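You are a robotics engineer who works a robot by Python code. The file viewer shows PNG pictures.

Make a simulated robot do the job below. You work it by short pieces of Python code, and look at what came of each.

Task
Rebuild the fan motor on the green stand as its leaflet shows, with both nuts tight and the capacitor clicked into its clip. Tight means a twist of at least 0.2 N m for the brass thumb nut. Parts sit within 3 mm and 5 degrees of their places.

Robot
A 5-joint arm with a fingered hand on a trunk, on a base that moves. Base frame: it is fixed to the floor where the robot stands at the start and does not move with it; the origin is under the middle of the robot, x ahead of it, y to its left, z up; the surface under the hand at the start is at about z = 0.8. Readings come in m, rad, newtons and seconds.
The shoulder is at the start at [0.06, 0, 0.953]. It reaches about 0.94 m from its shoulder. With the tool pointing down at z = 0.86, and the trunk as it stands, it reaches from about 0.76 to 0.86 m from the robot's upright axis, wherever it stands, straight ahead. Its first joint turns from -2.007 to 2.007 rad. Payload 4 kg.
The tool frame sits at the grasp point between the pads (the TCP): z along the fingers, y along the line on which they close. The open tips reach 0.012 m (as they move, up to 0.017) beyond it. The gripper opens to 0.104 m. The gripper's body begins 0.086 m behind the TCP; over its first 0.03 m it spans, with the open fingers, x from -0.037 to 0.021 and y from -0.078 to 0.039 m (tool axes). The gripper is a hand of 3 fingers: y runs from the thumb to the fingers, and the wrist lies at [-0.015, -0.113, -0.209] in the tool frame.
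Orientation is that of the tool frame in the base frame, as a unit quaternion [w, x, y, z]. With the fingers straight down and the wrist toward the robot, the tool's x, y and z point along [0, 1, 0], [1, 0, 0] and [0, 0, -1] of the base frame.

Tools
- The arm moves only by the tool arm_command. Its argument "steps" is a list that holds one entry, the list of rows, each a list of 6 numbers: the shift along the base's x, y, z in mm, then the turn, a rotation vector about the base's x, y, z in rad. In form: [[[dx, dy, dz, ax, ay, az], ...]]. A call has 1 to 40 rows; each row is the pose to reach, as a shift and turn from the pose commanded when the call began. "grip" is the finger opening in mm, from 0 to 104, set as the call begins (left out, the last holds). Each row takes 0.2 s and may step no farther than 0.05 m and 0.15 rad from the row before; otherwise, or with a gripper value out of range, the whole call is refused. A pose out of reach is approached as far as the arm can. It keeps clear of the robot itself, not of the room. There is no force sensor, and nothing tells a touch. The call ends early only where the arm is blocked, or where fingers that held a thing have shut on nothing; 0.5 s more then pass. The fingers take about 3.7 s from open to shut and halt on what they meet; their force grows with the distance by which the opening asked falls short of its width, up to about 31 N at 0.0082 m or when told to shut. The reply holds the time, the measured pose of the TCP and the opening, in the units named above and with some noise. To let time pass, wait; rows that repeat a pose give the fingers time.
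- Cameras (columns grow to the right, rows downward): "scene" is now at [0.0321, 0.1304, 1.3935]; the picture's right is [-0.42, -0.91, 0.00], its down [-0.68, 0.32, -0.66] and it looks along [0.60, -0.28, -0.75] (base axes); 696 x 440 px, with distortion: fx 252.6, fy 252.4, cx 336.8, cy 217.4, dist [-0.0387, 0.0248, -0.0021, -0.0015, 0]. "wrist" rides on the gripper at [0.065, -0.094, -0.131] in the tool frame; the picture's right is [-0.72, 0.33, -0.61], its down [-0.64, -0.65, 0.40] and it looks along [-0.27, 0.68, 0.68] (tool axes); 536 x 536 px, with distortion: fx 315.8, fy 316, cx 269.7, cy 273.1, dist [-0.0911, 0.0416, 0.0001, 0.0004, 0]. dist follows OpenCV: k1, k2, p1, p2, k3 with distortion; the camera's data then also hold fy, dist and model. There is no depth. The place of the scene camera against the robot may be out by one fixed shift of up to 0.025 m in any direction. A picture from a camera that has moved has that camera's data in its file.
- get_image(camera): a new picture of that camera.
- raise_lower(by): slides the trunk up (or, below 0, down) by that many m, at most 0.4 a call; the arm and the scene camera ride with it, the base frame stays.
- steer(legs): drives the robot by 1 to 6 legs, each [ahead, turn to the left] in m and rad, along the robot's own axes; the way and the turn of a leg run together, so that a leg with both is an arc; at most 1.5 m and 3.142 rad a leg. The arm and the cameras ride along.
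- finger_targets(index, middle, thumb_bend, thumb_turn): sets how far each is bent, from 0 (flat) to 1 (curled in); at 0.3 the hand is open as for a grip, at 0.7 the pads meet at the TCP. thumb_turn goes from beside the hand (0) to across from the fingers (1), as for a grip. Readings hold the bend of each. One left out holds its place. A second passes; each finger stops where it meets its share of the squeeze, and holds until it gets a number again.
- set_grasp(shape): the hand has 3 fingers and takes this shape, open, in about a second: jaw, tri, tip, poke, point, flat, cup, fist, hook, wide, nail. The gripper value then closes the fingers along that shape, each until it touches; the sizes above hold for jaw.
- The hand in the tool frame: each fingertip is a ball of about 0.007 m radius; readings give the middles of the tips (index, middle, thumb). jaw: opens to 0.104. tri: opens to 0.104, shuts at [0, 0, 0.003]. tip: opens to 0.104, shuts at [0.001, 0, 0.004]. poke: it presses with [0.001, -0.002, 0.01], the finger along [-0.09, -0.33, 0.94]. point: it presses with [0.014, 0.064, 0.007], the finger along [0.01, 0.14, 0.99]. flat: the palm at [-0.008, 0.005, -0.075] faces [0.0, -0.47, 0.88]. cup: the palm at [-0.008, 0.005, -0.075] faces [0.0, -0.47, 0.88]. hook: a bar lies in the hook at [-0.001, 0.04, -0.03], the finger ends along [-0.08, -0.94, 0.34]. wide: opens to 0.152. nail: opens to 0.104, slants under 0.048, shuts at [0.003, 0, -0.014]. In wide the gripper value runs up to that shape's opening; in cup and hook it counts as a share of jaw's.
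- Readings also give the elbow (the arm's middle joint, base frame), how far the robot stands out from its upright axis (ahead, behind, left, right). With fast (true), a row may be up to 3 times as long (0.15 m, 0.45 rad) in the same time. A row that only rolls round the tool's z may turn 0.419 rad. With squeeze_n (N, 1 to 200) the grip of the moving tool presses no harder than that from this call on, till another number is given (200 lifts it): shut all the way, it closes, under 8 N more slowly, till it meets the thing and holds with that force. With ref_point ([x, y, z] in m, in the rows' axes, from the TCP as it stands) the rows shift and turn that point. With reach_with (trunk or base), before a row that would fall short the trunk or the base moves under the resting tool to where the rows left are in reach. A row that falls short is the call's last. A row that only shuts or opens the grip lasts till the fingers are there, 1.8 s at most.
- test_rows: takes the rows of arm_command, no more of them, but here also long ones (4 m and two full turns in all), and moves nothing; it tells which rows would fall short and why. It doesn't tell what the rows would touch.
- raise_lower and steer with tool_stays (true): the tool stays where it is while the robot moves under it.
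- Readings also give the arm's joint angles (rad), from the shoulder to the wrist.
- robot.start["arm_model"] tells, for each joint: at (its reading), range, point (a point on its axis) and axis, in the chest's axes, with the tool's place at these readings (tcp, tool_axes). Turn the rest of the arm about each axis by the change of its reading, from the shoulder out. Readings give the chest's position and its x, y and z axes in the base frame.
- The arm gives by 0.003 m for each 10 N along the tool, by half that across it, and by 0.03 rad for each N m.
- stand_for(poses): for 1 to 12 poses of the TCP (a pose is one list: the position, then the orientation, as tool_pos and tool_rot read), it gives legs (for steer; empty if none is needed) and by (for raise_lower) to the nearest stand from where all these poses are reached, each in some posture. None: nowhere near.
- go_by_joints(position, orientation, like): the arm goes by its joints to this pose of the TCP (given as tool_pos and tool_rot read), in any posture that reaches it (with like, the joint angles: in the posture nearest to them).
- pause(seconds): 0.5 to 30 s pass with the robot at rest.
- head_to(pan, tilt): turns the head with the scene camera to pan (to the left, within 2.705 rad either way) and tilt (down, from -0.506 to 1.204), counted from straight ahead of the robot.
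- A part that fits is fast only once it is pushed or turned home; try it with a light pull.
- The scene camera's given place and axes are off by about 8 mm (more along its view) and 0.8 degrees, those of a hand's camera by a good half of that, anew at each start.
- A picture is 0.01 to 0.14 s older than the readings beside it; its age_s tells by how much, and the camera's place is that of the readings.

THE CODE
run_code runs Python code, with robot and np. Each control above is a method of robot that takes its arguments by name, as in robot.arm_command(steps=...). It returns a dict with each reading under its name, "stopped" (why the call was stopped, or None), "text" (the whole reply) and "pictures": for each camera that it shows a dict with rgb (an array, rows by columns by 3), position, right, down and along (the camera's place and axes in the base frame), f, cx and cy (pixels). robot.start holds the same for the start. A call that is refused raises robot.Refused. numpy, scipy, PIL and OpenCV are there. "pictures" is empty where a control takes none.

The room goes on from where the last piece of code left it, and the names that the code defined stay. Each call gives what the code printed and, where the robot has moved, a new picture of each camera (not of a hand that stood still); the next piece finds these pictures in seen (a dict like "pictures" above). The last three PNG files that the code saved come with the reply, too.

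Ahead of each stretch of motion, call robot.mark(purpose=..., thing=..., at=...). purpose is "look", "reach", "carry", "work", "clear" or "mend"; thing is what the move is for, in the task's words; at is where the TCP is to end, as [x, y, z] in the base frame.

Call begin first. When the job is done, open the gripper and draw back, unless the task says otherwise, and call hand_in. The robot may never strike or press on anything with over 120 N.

Request:
begin()

```text
The code runs in /workdir/runs/start0.
t: 0.0
tool_pos: [0.5632, 0.0208, 1.0195]
tool_rot: [-0.002, 0.705, 0.709, 0.002]
width: 0.1037
shape: jaw
bend: [0.3, 0.3, 0.3, 0.97]
fingertips: [[0.0059, 0.0583, 0.0033], [-0.0108, 0.0589, 0.0042], [-0.0002, -0.0595, 0.0014]]
joint angles: [-0.009, 0.007, 0.0, 1.848, 0.0, 0.641, 0.007]
elbow: [0.0992, 0.0011, 1.2951]
trunk travel left (down, up): [-0.466, 0.524]
robot x, y, heading: [0.0007, 0.0033, 0.004]
stands out: [0.64, 0.286, 0.326, 0.326]
chest position: [0.0003, 0.0, 0.9528]
chest axes: [[1.0, 0.0, 0.0], [0.0, 1.0, -0.0001], [0.0, 0.0001, 1.0]]
head pan, tilt: [-0.433, 0.852]
at 0 s; pictures: scene, wrist
```

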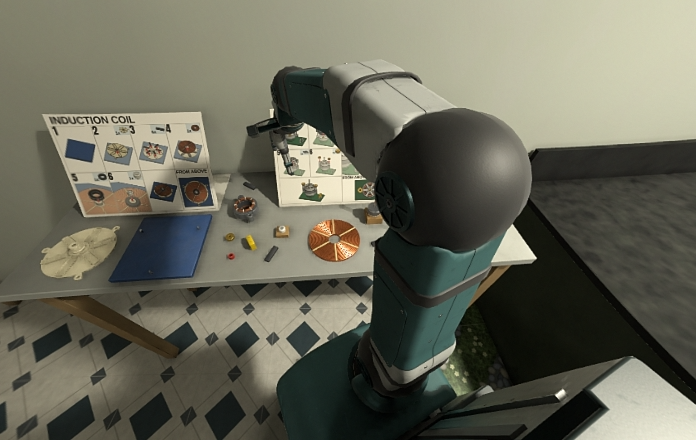

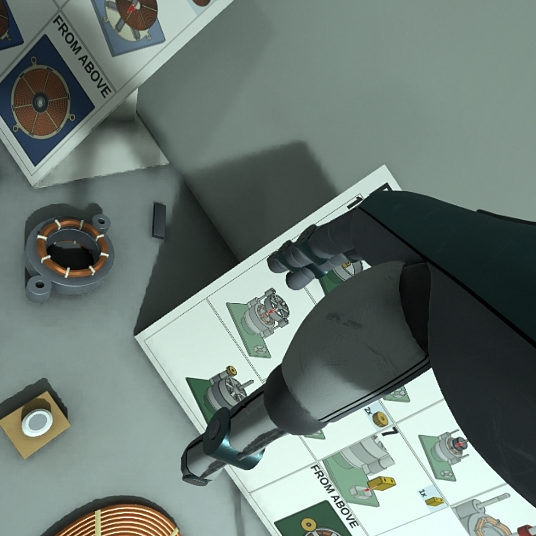

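```python
import numpy as np, cv2
from PIL import Image
s=robot.start
for k,v in s.items():
    if k!='pictures': print(k,':',v)
for c,p in s['pictures'].items():
    print(c,{k:(v if k!='rgb' else v.shape) for k,v in p.items()})
def save(img,name,sc=1,box=None):
    if box: img=img[box[1]:box[3],box[0]:box[2]]
    im=cv2.resize(img,None,fx=sc,fy=sc,interpolation=cv2.INTER_CUBIC)
    Image.fromarray(im).save(name)
save(s['pictures']['scene']['rgb'],'a.png',4,(150,100,420,300))
save(s['pictures']['wrist']['rgb'],'b.png',2)
print([m for m in dir(robot) if not m.startswith('_')])
```

```text
stopped : None
text : t: 0.0
tool_pos: [0.5632, 0.0208, 1.0195]
tool_rot: [-0.002, 0.705, 0.709, 0.002]
width: 0.1037
shape: jaw
bend: [0.3, 0.3, 0.3, 0.97]
fingertips: [[0.0059, 0.0583, 0.0033], [-0.0108, 0.0589, 0.0042], [-0.0002, -0.0595, 0.0014]]
joint angles: [-0.009, 0.007, 0.0, 1.848, 0.0, 0.641, 0.007]
elbow: [0.0992, 0.0011, 1.2951]
trunk travel left (down, up): [-0.466, 0.524]
robot x, y, heading: [0.0007, 0.0033, 0.004]
stands out: [0.64, 0.286, 0.326, 0.326]
chest position: [0.0003, 0.0, 0.9528]
chest axes: [[1.0, 0.0, 0.0], [0.0, 1.0, -0.0001], [0.0, 0.0001, 1.0]]
head pan, tilt: [-0.433, 0.852]
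t : 0.0
tool_pos : [0.5632, 0.0208, 1.0195]
tool_rot : [-0.002, 0.705, 0.709, 0.002]
width : 0.1037
shape : jaw
bend : [0.3, 0.3, 0.3, 0.97]
fingertips : [[0.0059, 0.0583, 0.0033], [-0.0108, 0.0589, 0.0042], [-0.0002, -0.0595, 0.0014]]
joint angles : [-0.009, 0.007, 0.0, 1.848, 0.0, 0.641, 0.007]
elbow : [0.0992, 0.0011, 1.2951]
trunk travel left (down, up) : [-0.466, 0.524]
robot x, y, heading : [0.0007, 0.0033, 0.004]
stands out : [0.64, 0.286, 0.326, 0.326]
chest position : [0.0003, 0.0, 0.9528]
chest axes : [[1.0, 0.0, 0.0], [0.0, 1.0, -0.0001], [0.0, 0.0001, 1.0]]
head pan, tilt : [-0.433, 0.852]
arm_model : {'at': [-0.00925, 0.00681, 0.0, 1.8483, 0.0, 0.64071, 0.00768], 'range': [[-1.95477, 1.95477], [-0.31416, 2.70526], [0.0, 0.0], [0.03491, 2.56563], [0.0, 0.0], [-2.00713, 2.00713], [-3.00197, 3.00197]], 'point': [[0.06, -0.0001, -0.0999], [0.06, -0.0001, 0.0001], [0.0607, -0.0001, 0.1019], [0.0997, 0.0003, 0.3392], [0.2191, 0.0014, 0.3432], [0.4505, 0.0035, 0.2756], [0.4926, 0.0039, 0.2196]], 'axis': [[0.0, 0.0001, -1.0], [-0.0093, 1.0, 0.0001], [0.0, 0.0, 0.0], [-0.0093, 1.0, 0.0001], [0.0, 0.0, 0.0], [-0.0093, 1.0, 0.0001], [0.6017, 0.0057, -0.7987]], 'slides': [False, False, False, False, False, False, False], 'tcp': [0.5639, 0.02, 0.0664], 'tool_axes': [[-0.0032, 1.0, 0.0047], [1.0, 0.0032, -0.0001], [-0.0001, 0.0047, -1.0]]}
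scene {'position': array([0.0321, 0.1304, 1.3935]), 'right': array([-4.191e-01, -9.080e-01,  1.000e-04]), 'down': array([-0.6831,  0.3152, -0.6588]), 'along': array([ 0.5981, -0.2761, -0.7523]), 'f': 252.6, 'cx': 336.8, 'cy': 217.4, 'fy': 252.4, 'dist': array([-0.0387,  0.0248, -0.0021, -0.0015,  0.    ]), 'model': 'radial', 'age_s': 0.016, 'rgb': (440, 696, 3)}
wrist {'position': array([0.4696, 0.0848, 1.151 ]), 'right': array([ 0.3307, -0.72  ,  0.6101]), 'down': array([-0.6496, -0.6425, -0.4063]), 'along': array([ 0.6845, -0.262 , -0.6803]), 'f': 315.8, 'cx': 269.7, 'cy': 273.1, 'fy': 316.0, 'dist': array([-0.0911,  0.0416,  0.0001,  0.0004,  0.    ]), 'model': 'radial', 'age_s': 0.016, 'rgb': (536, 536, 3)}
['Refused', 'start']
at 0 s; pictures: a.png, b.png
```

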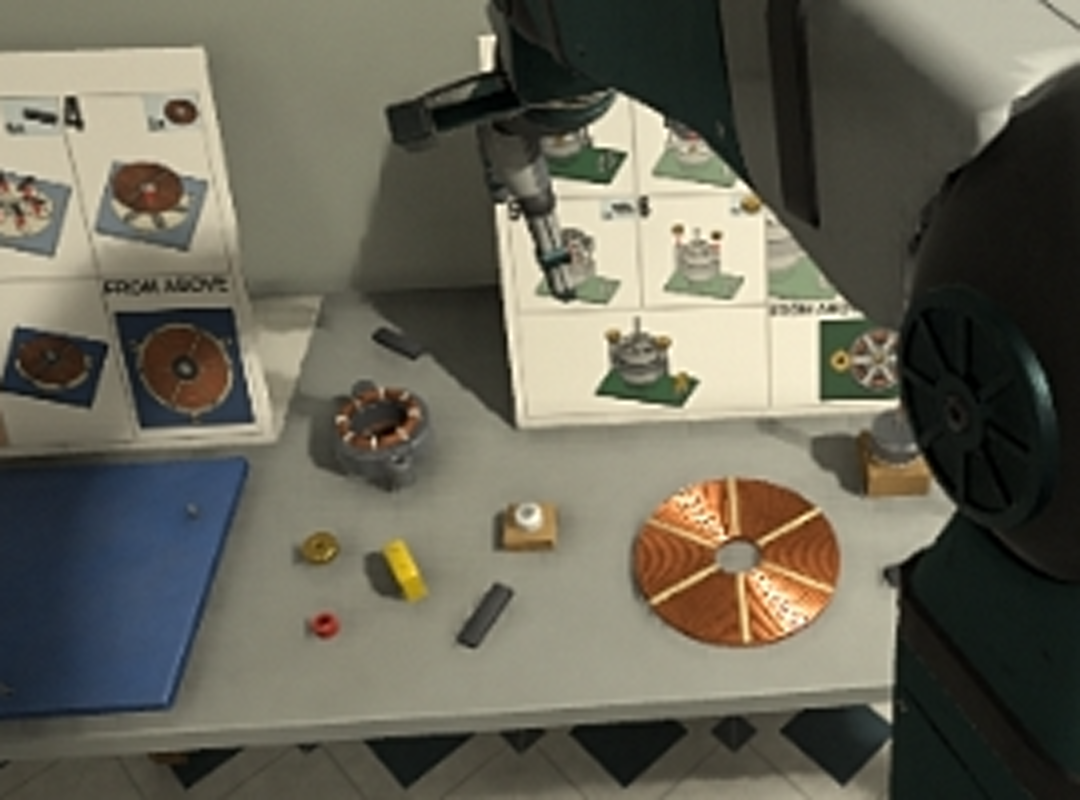

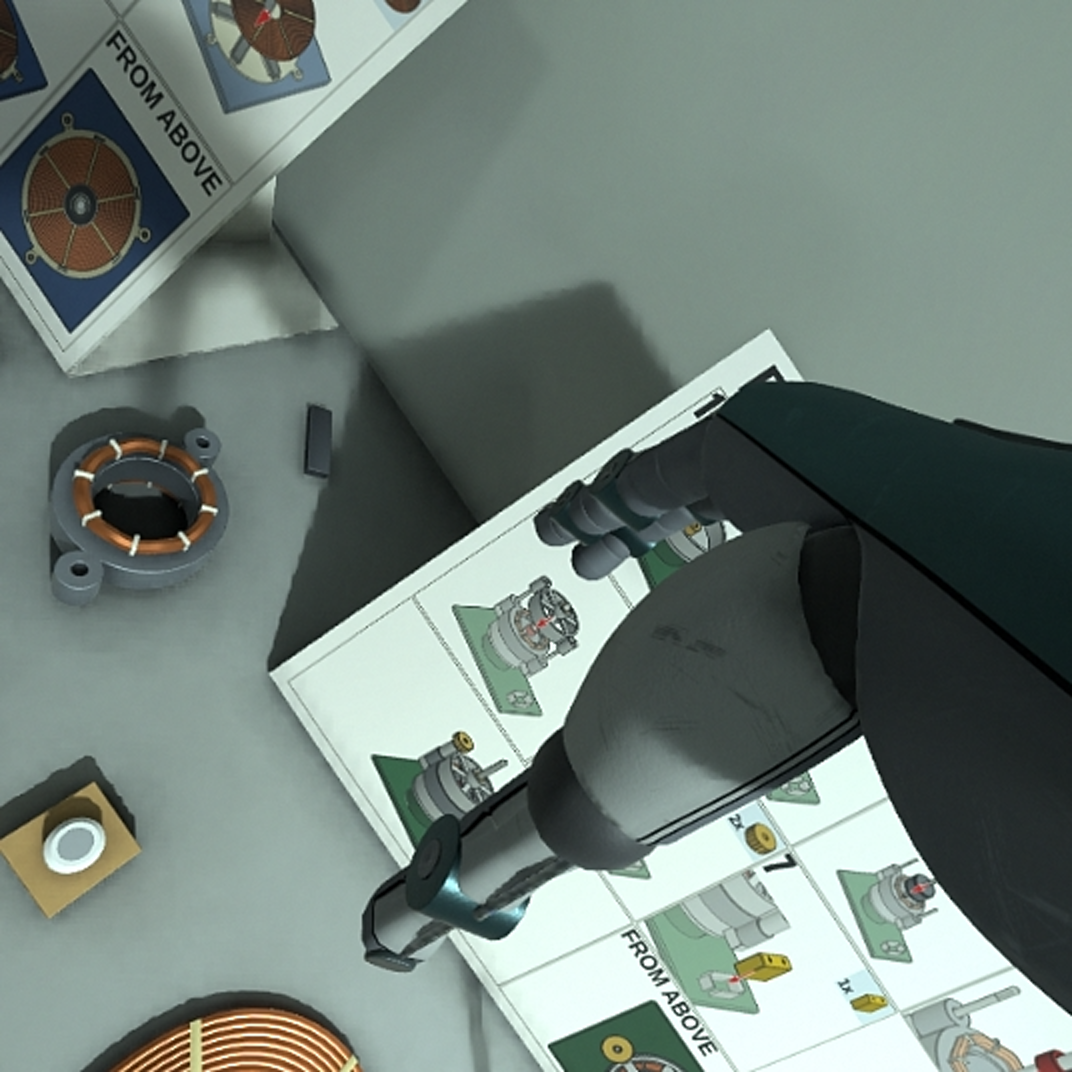

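```python
from scipy.spatial.transform import Rotation as Rot
def K_(p): return np.array([[p['f'],0,p['cx']],[0,p.get('fy',p['f']),p['cy']],[0,0,1.]])
def Rc_(p): return np.stack([p['right'],p['down'],p['along']],1)
def ray(p,u,v):
    x=cv2.undistortPointsIter(np.array([[[u,v]]],float),K_(p),np.array(p['dist'],float),None,None,(3,50,1e-9))[0,0]
    d=Rc_(p)@np.array([x[0],x[1],1.]); return d/np.linalg.norm(d)
def hit(p,u,v,z=0.8):
    d=ray(p,u,v); o=np.array(p['position']); return o+d*(z-o[2])/d[2]
def proj(p,P):
    P=np.atleast_2d(np.array(P,float)); Q=(P-np.array(p['position']))@Rc_(p)
    uv,_=cv2.projectPoints(Q,np.zeros(3),np.zeros(3),K_(p),np.array(p['dist'],float)); return uv[:,0]
def tri(obs):
    A=np.zeros((3,3));b=np.zeros(3)
    for p,u,v in obs:
        d=ray(p,u,v);M=np.eye(3)-np.outer(d,d);A+=M;b+=M@np.array(p['position'])
    X=np.linalg.solve(A,b)
    return X,[np.round(proj(p,X)[0]-[u,v],1) for p,u,v in obs]
np.set_printoptions(precision=4,suppress=True,linewidth=150)
S0=s['pictures']['scene'];W0=s['pictures']['wrist']
for n,(u,v) in dict(tl=(0,297),tr=(535,258),tback=(235,174),stator=(244,212),nut=(230,237),red=(231,256),cap=(251,243),wood=(282,233),coil=(334,240),rotor=(374,218),leafL=(279,207),bar=(249,186),tr2=(515,225)).items():
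    print(n,hit(S0,u,v))
print(tri([(S0,249.3,185.7),(W0,159,220)]))
print(tri([(S0,282,228.5),(W0,37,423)]))
print(tri([(S0,279.5,207),(W0,135,335)]))
print(tri([(S0,270,109),(W0,385,165)]))
for rows in ([[0,0,-160,0,0,0]],[[100,0,-160,0,0,0]],[[-100,0,-160,0,0,0]],[[-150,0,0,0,0,0]],[[0,0,0,0,0,0.5]],[[0,-100,0,0,0,0]]):
    print(rows,robot.test_rows(steps=[rows])['text'])
```

```text
tl [0.609  0.7576 0.8   ]
tr [ 0.1355 -0.5247  0.8   ]
tback [0.8547 0.1647 0.8   ]
stator [0.6486 0.1721 0.8   ]
nut [0.5654 0.2296 0.8   ]
red [0.4972 0.2381 0.8   ]
cap [0.5181 0.1779 0.8   ]
wood [0.5161 0.086  0.8   ]
coil [ 0.4282 -0.0435  0.8   ]
rotor [ 0.453  -0.1918  0.8   ]
leafL [0.6231 0.064  0.8   ]
bar [0.7663 0.1314 0.8   ]
tr2 [ 0.2438 -0.574   0.8   ]
(array([0.7424, 0.1282, 0.819 ]), [array([0.6, 0.1]), array([-0.7, -1.5])])
(array([0.4934, 0.0821, 0.8462]), [array([ 1. , -0.3]), array([-3.2, -2.2])])
(array([0.602 , 0.0624, 0.8205]), [array([ 0.7, -0.2]), array([-1.9, -1.5])])
(array([0.7013, 0.0164, 1.0815]), [array([0., 0.]), array([ 0. , -0.1])])
[[0, 0, -160, 0, 0, 0]] every row is in reach
fingertips at the last pose, as now bent (base frame): [[0.622, 0.026, 0.856], [0.623, 0.009, 0.855], [0.505, 0.02, 0.857]]
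[[100, 0, -160, 0, 0, 0]] every row is in reach
fingertips at the last pose, as now bent (base frame): [[0.722, 0.026, 0.856], [0.723, 0.009, 0.855], [0.605, 0.02, 0.857]]
[[-100, 0, -160, 0, 0, 0]] every row is in reach
fingertips at the last pose, as now bent (base frame): [[0.522, 0.026, 0.856], [0.523, 0.009, 0.855], [0.405, 0.02, 0.857]]
[[-150, 0, 0, 0, 0, 0]] would fall short: row 1 (row 1: joint 2 at its end (1 is at the shoulder); short by 0.042 m and 0.0 rad; the last pose is in reach with the trunk moved by 0.15 m; with reach_with the robot looks for a place from which the rows are in reach)
fingertips at the last pose, as now bent (base frame): [[0.472, 0.026, 1.016], [0.473, 0.009, 1.015], [0.355, 0.02, 1.017]]
[[0, 0, 0, 0, 0, 0.5]] would fall short: row 1 (row 1: the arm can't take that pose from this posture; short by 0.001 m and 0.489 rad; no clear posture reaches the last pose from here; with reach_with the robot looks for a place from which the rows are in reach)
fingertips at the last pose, as now bent (base frame): [[0.612, 0.053, 1.016], [0.621, 0.039, 1.015], [0.512, -0.008, 1.017]]
[[0, -100, 0, 0, 0, 0]] would fall short: row 1 (row 1: the arm can't take that pose from this posture; short by 0.077 m and 0.017 rad; no clear posture reaches the last pose from here; it does with the tool turned by [-0.192, -0.192, 0.0] rad about the base axes; with reach_with the robot looks for a place from which the rows are in reach)
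fingertips at the last pose, as now bent (base frame): [[0.622, -0.074, 1.016], [0.623, -0.091, 1.015], [0.505, -0.08, 1.017]]
at 0 s; pictures: scene, wrist
```

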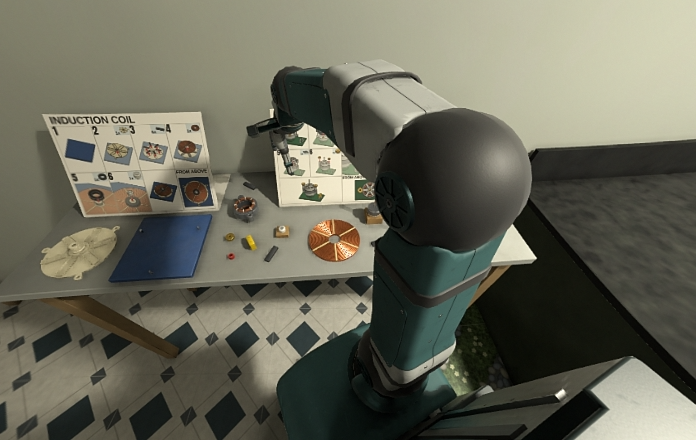

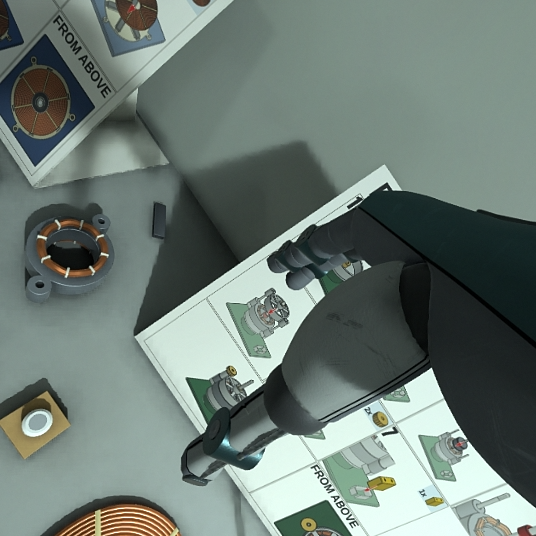

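```python
from scipy.optimize import least_squares
AM=s['arm_model']; JI=[0,1,3,5,6]
q0=np.array(AM['at'])[JI]; PT=np.array(AM['point'])[JI]; AX=np.array(AM['axis'])[JI]; AX/=np.linalg.norm(AX,axis=1)[:,None]
RG=np.array(AM['range'])[JI]
T0p=np.array(AM['tcp']); T0R=Rot.from_matrix(np.array(AM['tool_axes']).T).as_matrix()
def Rq(q): return Rot.from_quat([q[1],q[2],q[3],q[0]]).as_matrix()
def qR(R):
    x=Rot.from_matrix(R).as_quat(); return [x[3],x[0],x[1],x[2]]
def chest(r): return np.array(r['chest position']),Rot.from_matrix(np.array(r['chest axes']).T).as_matrix()
def fk(q,ch,full=False):
    R=np.eye(3);t=np.zeros(3);pts=[]
    for i in range(5):
        pts.append(ch[0]+ch[1]@(R@PT[i]+t))
        Ri=Rot.from_rotvec(AX[i]*(q[i]-q0[i])).as_matrix(); ti=PT[i]-Ri@PT[i]
        t=R@ti+t;R=R@Ri
    p=ch[0]+ch[1]@(R@T0p+t); Rt=ch[1]@R@T0R
    return (p,Rt,pts) if full else (p,Rt)
def jq(r): return np.array(r['joint angles'])[JI]
print(fk(jq(s),chest(s)),Rq(s['tool_rot']))
Rt=Rq(s['tool_rot']);CAMp=Rt.T@(W0['position']-np.array(s['tool_pos']));CAMR=Rt.T@Rc_(W0)
print(CAMp,CAMR, 'roll axis in tool',T0R.T@AX[4])
def wcam(p,R):
    c=dict(W0);c['position']=p+R@CAMp;M=R@CAMR;c['right'],c['down'],c['along']=M.T;return c
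# rectify leaflet from the wrist picture
A=np.array([0.602,0.0624,0.8205]);B=np.array([0.7013,0.0164,1.0815])
print(hit(S0,375,204,0.8205), hit(S0,0,297,.815),hit(S0,535,258,.815))
def rect(p,O,ex,ey,w,h,res):
    xs=np.arange(0,w,res);ys=np.arange(0,h,res);X,Y=np.meshgrid(xs,ys)
    P=O+X.reshape(-1,1)*ex+Y.reshape(-1,1)*ey
    Q=(P-np.array(p['position']))@Rc_(p);x=Q[:,0]/Q[:,2];y=Q[:,1]/Q[:,2];r2=x*x+y*y;k1,k2,p1,p2,k3=p['dist']
    f=1+k1*r2+k2*r2*r2
    u=(x*f+2*p1*x*y+p2*(r2+2*x*x))*p['f']+p['cx'];v=(y*f+p1*(r2+2*y*y)+2*p2*x*y)*p['fy']+p['cy']
    u[Q[:,2]<=0]=-1
    return cv2.remap(p['rgb'],u.reshape(X.shape).astype('f'),v.reshape(X.shape).astype('f'),cv2.INTER_CUBIC)
ex=hit(S0,375,204,0.8205)-hit(S0,279.5,207,0.8205);ex/=np.linalg.norm(ex);ey=(A-B)/np.linalg.norm(A-B);print(ex,ex@ey)
LF=(B-0.01*ex-0.01*ey,ex,ey,0.46,0.31,0.0004)
save(rect(W0,*LF),'a.png');save(rect(S0,*LF),'b.png')
```

```text
(array([0.5642, 0.0199, 1.0192]), array([[-0.0035,  1.    , -0.0003],
       [ 1.    ,  0.0035,  0.0042],
       [ 0.0042, -0.0003, -1.    ]])) [[-0.0057  1.     -0.    ]
 [ 1.      0.0057  0.0057]
 [ 0.0057  0.     -1.    ]]
[ 0.0653 -0.0932 -0.1311] [[-0.7184 -0.6411 -0.2697]
 [ 0.3266 -0.6532  0.683 ]
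 [-0.6142  0.4027  0.6788]] roll axis in tool [0.     0.6018 0.7987]
[ 0.4882 -0.2134  0.8205] [0.5944 0.7417 0.815 ] [ 0.1329 -0.5081  0.815 ]
[-0.3788 -0.9255  0.    ] -0.01751577074286608
at 0 s; pictures: a.png, b.png
```

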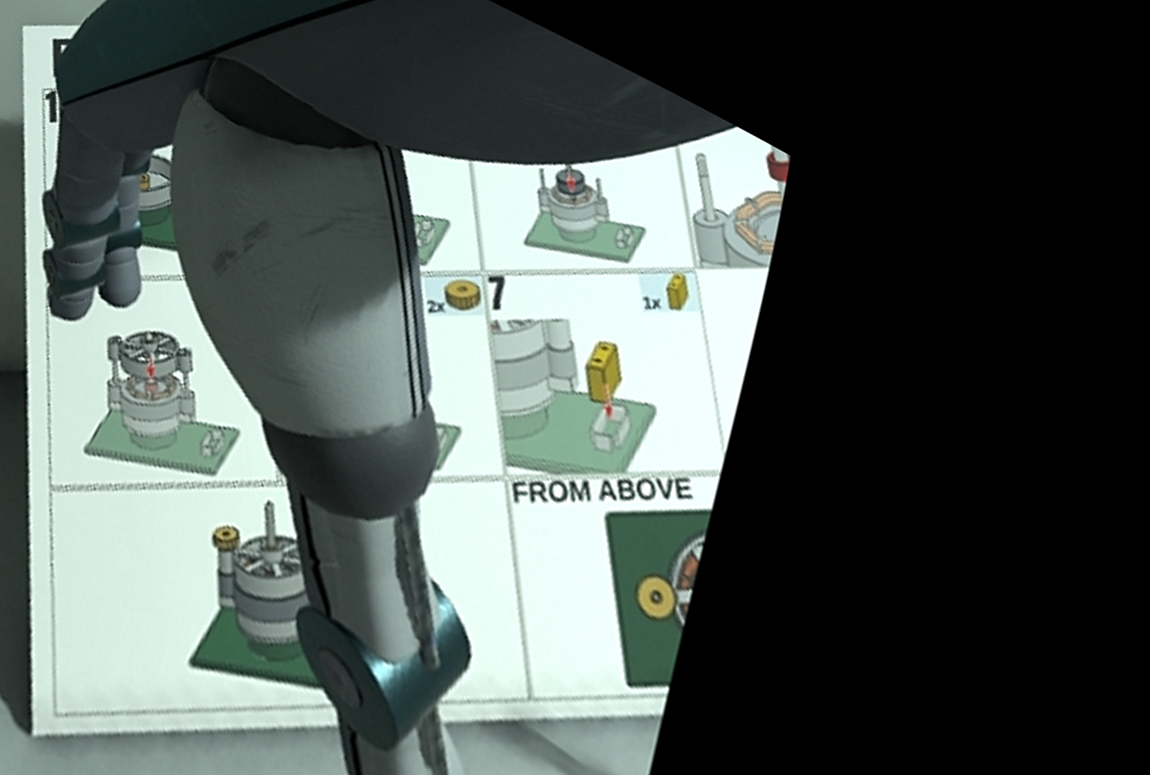

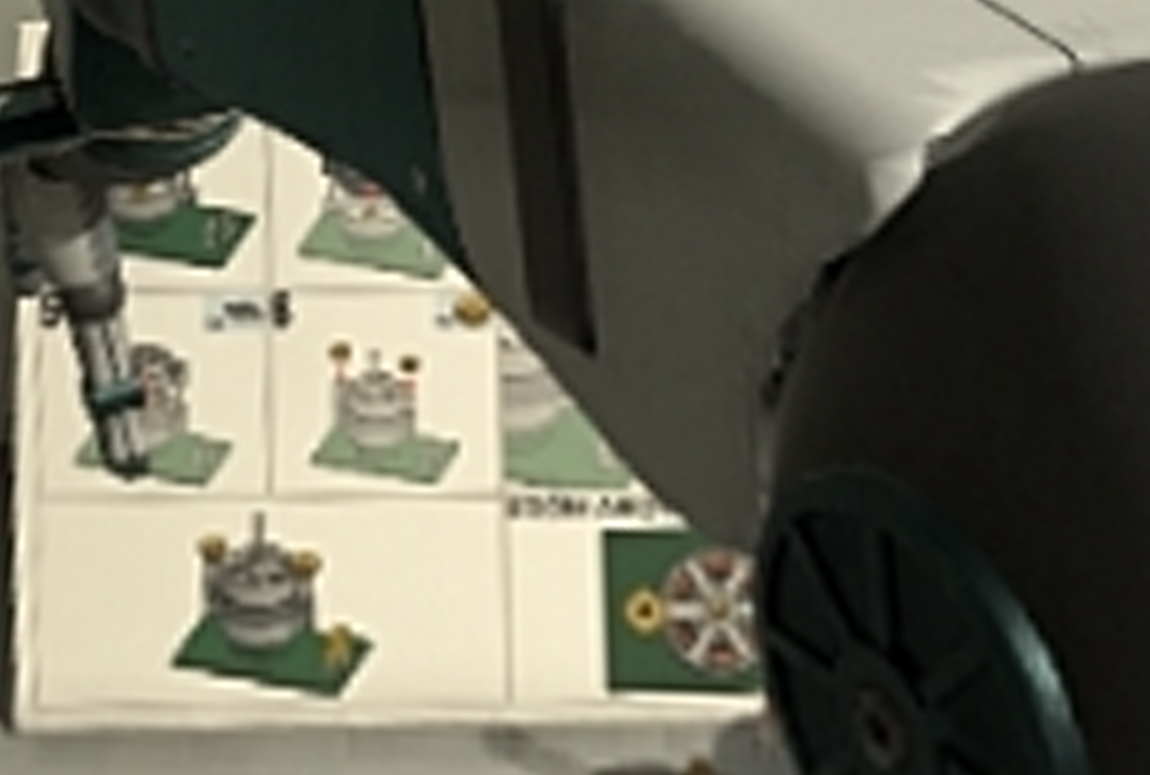

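```python
mask=np.ones((536,536),np.uint8)
cv2.fillPoly(mask,[np.array([(175,470),(200,425),(265,375),(295,305),(262,275),(265,245),(370,185),(536,220),(536,510),(430,380),(330,435),(260,475),(190,495)])],0)
def vis(c,P):
    Q=(P-c['position'])@Rc_(c);uv=Q[:,:2]/Q[:,2:];r2=(uv**2).sum(1,keepdims=True);uv=uv*(1-0.0911*r2+0.0416*r2*r2)*316+[270,273]
    ok=(Q[:,2]>0)&(uv>5).all(1)&(uv<530).all(1);o=np.zeros(len(P),bool);o[ok]=mask[uv[ok,1].astype(int),uv[ok,0].astype(int)]>0;return o
LP=np.array([B+a*ex+b*ey for a in np.linspace(0.01,0.38,8) for b in np.linspace(0.02,0.27,6)])
nl=np.cross(ey,ex);nl/=np.linalg.norm(nl);print(nl)
tn=np.array([0.938,-0.346,0]);tt=np.array([0.346,0.938,0])
TP=np.array([tn*a+tt*b+[0,0,0.82] for a in np.linspace(0.33,0.55,4) for b in np.linspace(-0.42,0.05,7)])
rng=np.random.default_rng(0);res=[]
for i in range(40000):
    q=np.array([rng.uniform(0,1.5),rng.uniform(-0.3,0.4),rng.uniform(1.3,2.5),rng.uniform(-0.5,1.6),rng.uniform(-1,1)]);dz=rng.choice([0,0.1,0.2])
    ch=(chest(s)[0]+[0,0,dz],np.eye(3));p,R=fk(q,ch)
    if p[2]<1.0 or ((p-B)@nl<0.1 and p[2]<1.15):continue
    c=wcam(p,R);a=vis(c,LP).mean();b=vis(c,TP).mean();d=np.linalg.norm(LP-c['position'],axis=1);cs=((c['position']-B)@nl/d)
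    res.append((a+0.7*b-np.mean(d/np.sqrt(cs)),a,b,d.mean(),dz,q,p))
res.sort(key=lambda x:-x[0])
for r in res[:12]:print(np.round(r[:5],2),r[5],r[6])
```

```text
[-0.8536  0.3494  0.3863]
[1.02 1.   0.93 0.54 0.2 ] [ 0.5519 -0.2141  1.856   1.0496 -0.8354] [ 0.3855 -0.2191  1.2773]
[1.01 0.92 0.96 0.52 0.  ] [ 0.5169 -0.1721  1.3662  1.5346 -0.8382] [ 0.3629 -0.1906  1.2292]
[0.98 1.   0.96 0.55 0.2 ] [ 0.3597  0.1067  1.4064  1.3963 -0.7358] [ 0.4714 -0.168   1.3066]
[0.97 0.92 1.   0.57 0.1 ] [ 0.4547 -0.2648  1.5884  1.4113 -0.9422] [ 0.3614 -0.1691  1.2839]
[0.97 1.   1.   0.63 0.2 ] [ 0.5811 -0.2782  1.6743  1.3227 -0.7187] [ 0.3453 -0.2014  1.3582]
[0.96 0.98 1.   0.64 0.1 ] [ 0.3352 -0.2473  1.3628  1.5861 -0.7765] [ 0.3608 -0.1195  1.3523]
[0.96 1.   1.   0.61 0.2 ] [ 0.4024 -0.048   1.4362  1.4007 -0.7797] [ 0.4327 -0.1738  1.3615]
[0.95 0.92 0.93 0.51 0.2 ] [ 0.5197 -0.0075  1.7167  1.22   -0.9145] [ 0.4051 -0.2189  1.2434]
[0.94 1.   0.75 0.47 0.2 ] [ 0.4317  0.0474  1.6996  1.0123 -0.9466] [ 0.4755 -0.2131  1.234 ]
[0.94 1.   1.   0.66 0.2 ] [ 0.3052 -0.2808  1.5904  1.4066 -0.8315] [ 0.3799 -0.1174  1.3881]
[0.94 0.94 1.   0.61 0.2 ] [ 0.5221 -0.2531  1.7388  1.316  -0.9573] [ 0.3527 -0.1915  1.3253]
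[0.94 1.   0.93 0.63 0.1 ] [ 0.5495 -0.2843  1.4132  1.468  -0.6729] [ 0.3411 -0.184   1.3539]
at 0 s; pictures: none, as the robot has not moved
```

```python
res=[]
for i in range(20000):
    q=np.array([0.5169,-0.1721,1.45,1.45,-0.8382])+rng.normal(size=5)*[.12,.1,.15,.2,.15]
    if q[1]<-0.28: continue
    ch=chest(s);p,R=fk(q,ch)
    if p[2]<1.0 or ((p-B)@nl<0.12 and p[2]<1.17):continue
    c=wcam(p,R);a=vis(c,LP).mean();b=vis(c,TP).mean();d=np.linalg.norm(LP-c['position'],axis=1);cs=((c['position']-B)@nl/d)
    res.append((a+0.7*b-np.mean(d/np.sqrt(cs)),a,b,d.mean(),0,q,p,c['position']))
res.sort(key=lambda x:-x[0])
for r in res[:5]:print(np.round(r[:5],2),r[5],r[6],r[7])
class ST: pass
st=ST();st.r=s;st.p,st.R=fk(jq(s),chest(s))
def rows_of(poses):
    return [[float(x) for x in np.r_[(p-st.p)*1000,Rot.from_matrix(R@st.R.T).as_rotvec()]] for p,R in poses]
def ease(n): 
    t=np.arange(1,n+1)/n; return t*t*(3-2*t)
ql=res[0][5];qa=jq(s)
poses=[fk(qa+(ql-qa)*t,chest(s)) for t in ease(14)]
print(robot.test_rows(steps=[rows_of(poses)])['text'])
```

```text
[1.07 0.92 1.   0.49 0.  ] [ 0.5485 -0.1477  1.4523  1.4236 -1.1168] [ 0.3776 -0.2233  1.1961] [ 0.2952 -0.1347  1.3206]
[1.06 0.92 1.   0.5  0.  ] [ 0.5328 -0.2709  1.5545  1.388  -0.9739] [ 0.3534 -0.1968  1.2016] [ 0.2716 -0.1018  1.3217]
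[1.06 0.92 1.   0.49 0.  ] [ 0.5232 -0.1037  1.3683  1.4834 -0.9789] [ 0.3871 -0.2126  1.207 ] [ 0.3124 -0.1232  1.3357]
[1.06 0.96 1.   0.53 0.  ] [ 0.526  -0.1528  1.302   1.5445 -1.0408] [ 0.3668 -0.2043  1.2476] [ 0.2829 -0.113   1.3691]
[1.06 0.96 1.   0.53 0.  ] [ 0.4843 -0.1612  1.2987  1.5432 -1.0067] [ 0.3731 -0.1891  1.2517] [ 0.286  -0.0996  1.3723]
every row is in reach
fingertips at the last pose, as now bent (base frame): [[0.423, -0.201, 1.168], [0.432, -0.215, 1.173], [0.326, -0.243, 1.219]]
at 0 s; pictures: scene, wrist
```

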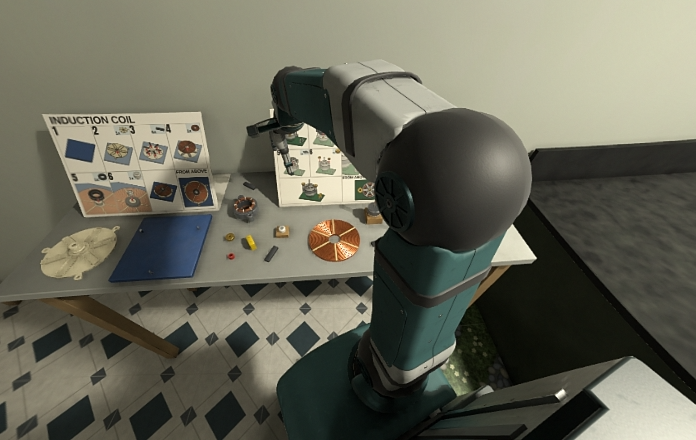

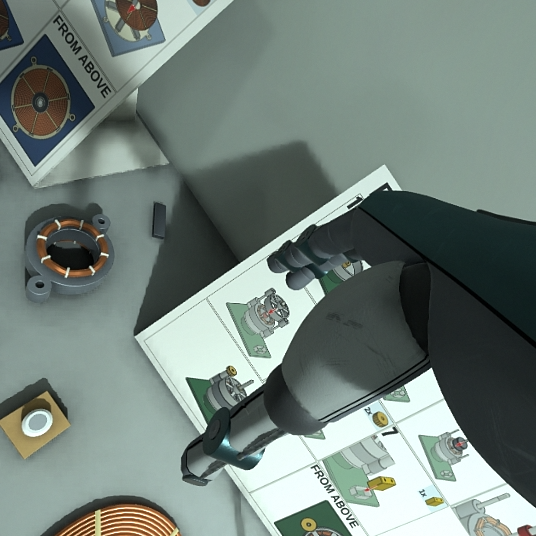

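```python
cl=[((p+R@np.array([-0.028,0.074,0.011])-B)@nl) for p,R in poses];print(np.round(cl,3))
assert min(cl)>0.015
LOG=[]
def show(r):
    print('t',r['t'],'stopped',r['stopped'],'pos',r['tool_pos'],'cmd',st.p,'roterr',Rot.from_matrix(Rq(r['tool_rot'])@st.R.T).as_rotvec(),'w',r['width'],'\n q',r['joint angles'],'base',r['robot x, y, heading'],'chest',r['chest position'],'\n tips',r['fingertips'],'bend',r['bend'])
def go(poses,**kw):
    r=robot.arm_command(steps=[rows_of(poses)],**kw);st.r=r;st.p,st.R=poses[-1][0].copy(),poses[-1][1].copy();LOG.append(r);show(r)
    if r['stopped'] or 'short' in r['text']: print(r['text'])
    return r
robot.mark(purpose='look',thing='fan motor leaflet and green stand',at=poses[-1][0].tolist())
r=go(poses);print(r['text'],r['pictures'].keys())
g=robot.get_image(camera='wrist');print(g['text']);W1=g['pictures']['wrist'];S1=robot.get_image(camera='scene')['pictures']['scene']
save(W1['rgb'],'a.png',2.5);save(rect(W1,*LF),'b.png')
```

```text
[0.017 0.018 0.02  0.024 0.032 0.042 0.057 0.074 0.093 0.113 0.131 0.146 0.157 0.161]
t 3.5 stopped None pos [0.3771, -0.2229, 1.1965] cmd [ 0.3776 -0.2233  1.1961] roterr [ 0.0006 -0.0009 -0.0026] w 0.1036 
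 q [0.548, -0.148, 0.0, 1.454, 0.0, 1.422, -1.114] base [0.0007, 0.0033, 0.004] chest [0.0004, -0.0001, 0.9528] 
 tips [[0.0059, 0.0583, 0.0033], [-0.0108, 0.0589, 0.0042], [-0.0002, -0.0595, 0.0014]] bend [0.3, 0.3, 0.3, 0.97]
t: 3.5
tool_pos: [0.3771, -0.2229, 1.1965]
tool_rot: [0.045, 0.512, 0.81, -0.281]
width: 0.1036
shape: jaw
bend: [0.3, 0.3, 0.3, 0.97]
fingertips: [[0.0059, 0.0583, 0.0033], [-0.0108, 0.0589, 0.0042], [-0.0002, -0.0595, 0.0014]]
joint angles: [0.548, -0.148, 0.0, 1.454, 0.0, 1.422, -1.114]
elbow: [0.0475, 0.0079, 1.2943]
joints allow a turn about the tool's z of: [0.0, 0.0]
trunk travel left (down, up): [-0.466, 0.524]
robot x, y, heading: [0.0007, 0.0033, 0.004]
stands out: [0.46, 0.286, 0.326, 0.326]
chest position: [0.0004, -0.0001, 0.9528]
chest axes: [[1.0, 0.0, -0.0001], [0.0, 1.0, 0.0], [0.0001, 0.0, 1.0]]
head pan, tilt: [-0.433, 0.852] dict_keys([])
taken
at 3 s; pictures: scene, wrist, a.png, b.png
```

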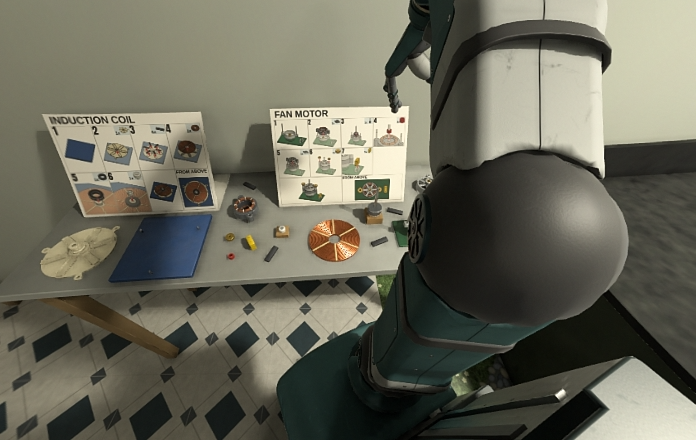

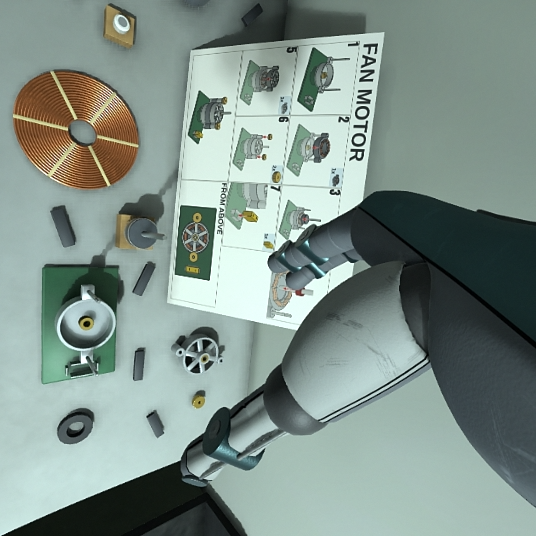

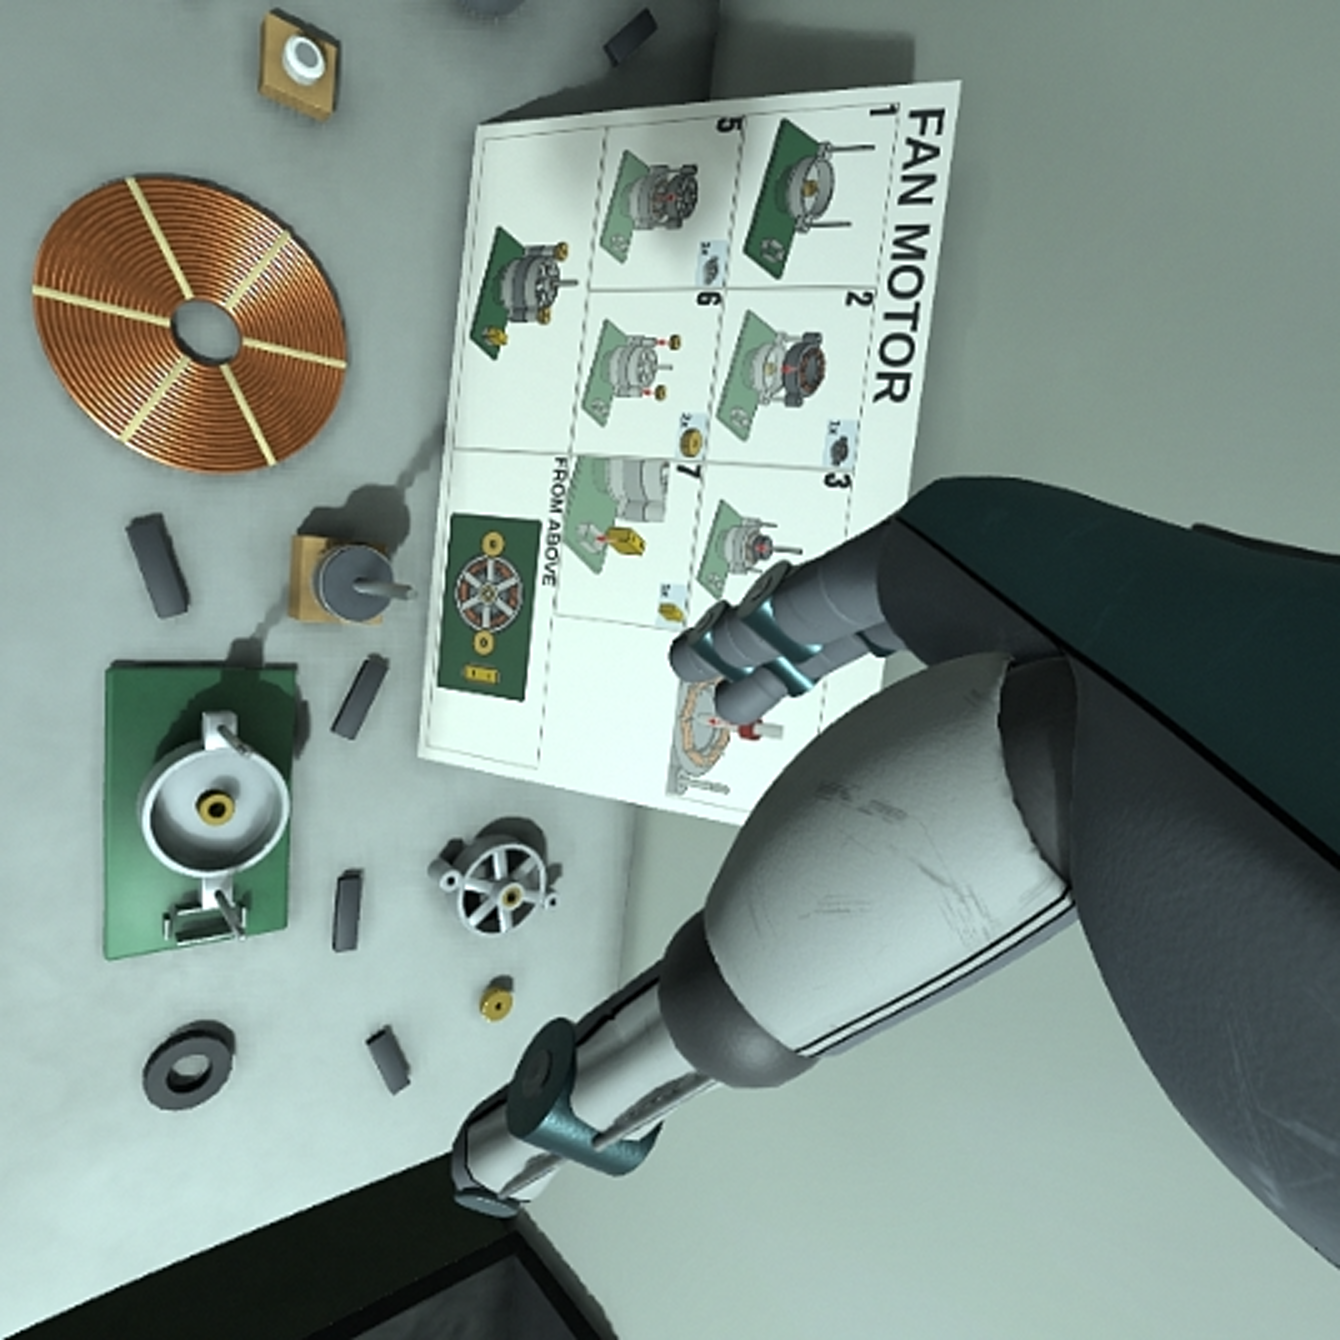

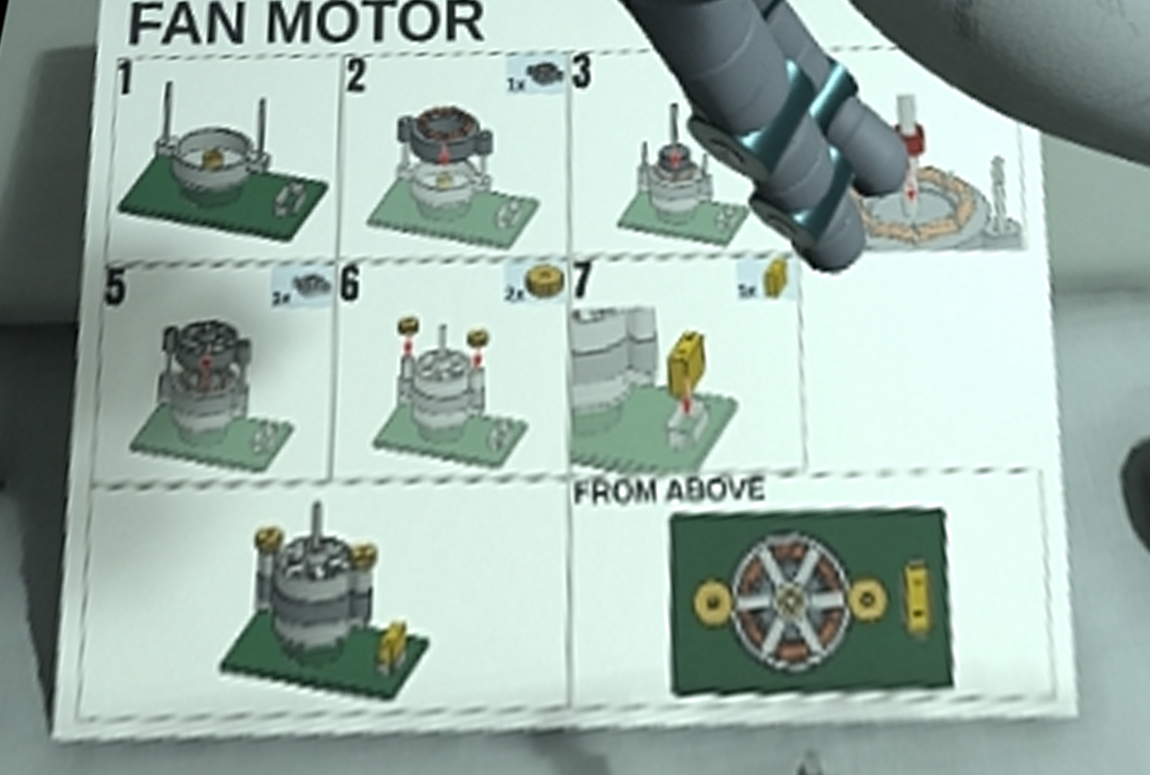

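```python
def grab(cam,n=5):
    gs=[robot.get_image(camera=cam) for i in range(n)];ps=[g['pictures'][cam] for g in gs]
    p=dict(ps[0]);p['rgb']=np.round(np.mean([x['rgb'] for x in ps],0)).astype(np.uint8)
    for k in('position','right','down','along'):p[k]=np.mean([x[k] for x in ps],0)
    p['sd']=np.std([x['position'] for x in ps],0),np.std([x['along'] for x in ps],0)
    return p
W1=grab('wrist');S1=grab('scene');print(W1['sd'],S1['sd'],g.keys())
def zoom(p,name,box,sc,pts=None,step=10):
    img=p['rgb'] if isinstance(p,dict) else p
    x0,y0,x1,y1=box;im=cv2.resize(img[y0:y1,x0:x1],None,fx=sc,fy=sc,interpolation=cv2.INTER_CUBIC).copy()
    f=lambda u,v:(int(round((u-x0+.5)*sc-.5)),int(round((v-y0+.5)*sc-.5)))
    for u in range(-(-x0//step)*step,x1,step):
        a=f(u,y0)[0];cv2.line(im,(a,0),(a,8),(255,0,0),1);cv2.putText(im,str(u),(a-12,20),0,0.4,(255,0,0),1)
    for v in range(-(-y0//step)*step,y1,step):
        a=f(x0,v)[1];cv2.line(im,(0,a),(8,a),(255,0,0),1);cv2.putText(im,str(v),(10,a+4),0,0.4,(255,0,0),1)
    if pts is not None:
        for u,v in pts:
            if abs(u)<2000 and abs(v)<2000: cv2.circle(im,f(u,v),1,(255,0,255),-1)
    Image.fromarray(im).save(name)
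zoom(W1,'a.png',(30,200,230,420),6);zoom(S1,'b.png',(210,170,440,280),6);zoom(W0,'c.png',(10,190,180,320),7)
```

```text
(array([0., 0., 0.]), array([0., 0., 0.])) (array([0., 0., 0.]), array([0., 0., 0.])) dict_keys(['stopped', 'text', 'taken', 'pictures'])
at 3 s; pictures: a.png, b.png, c.png
```

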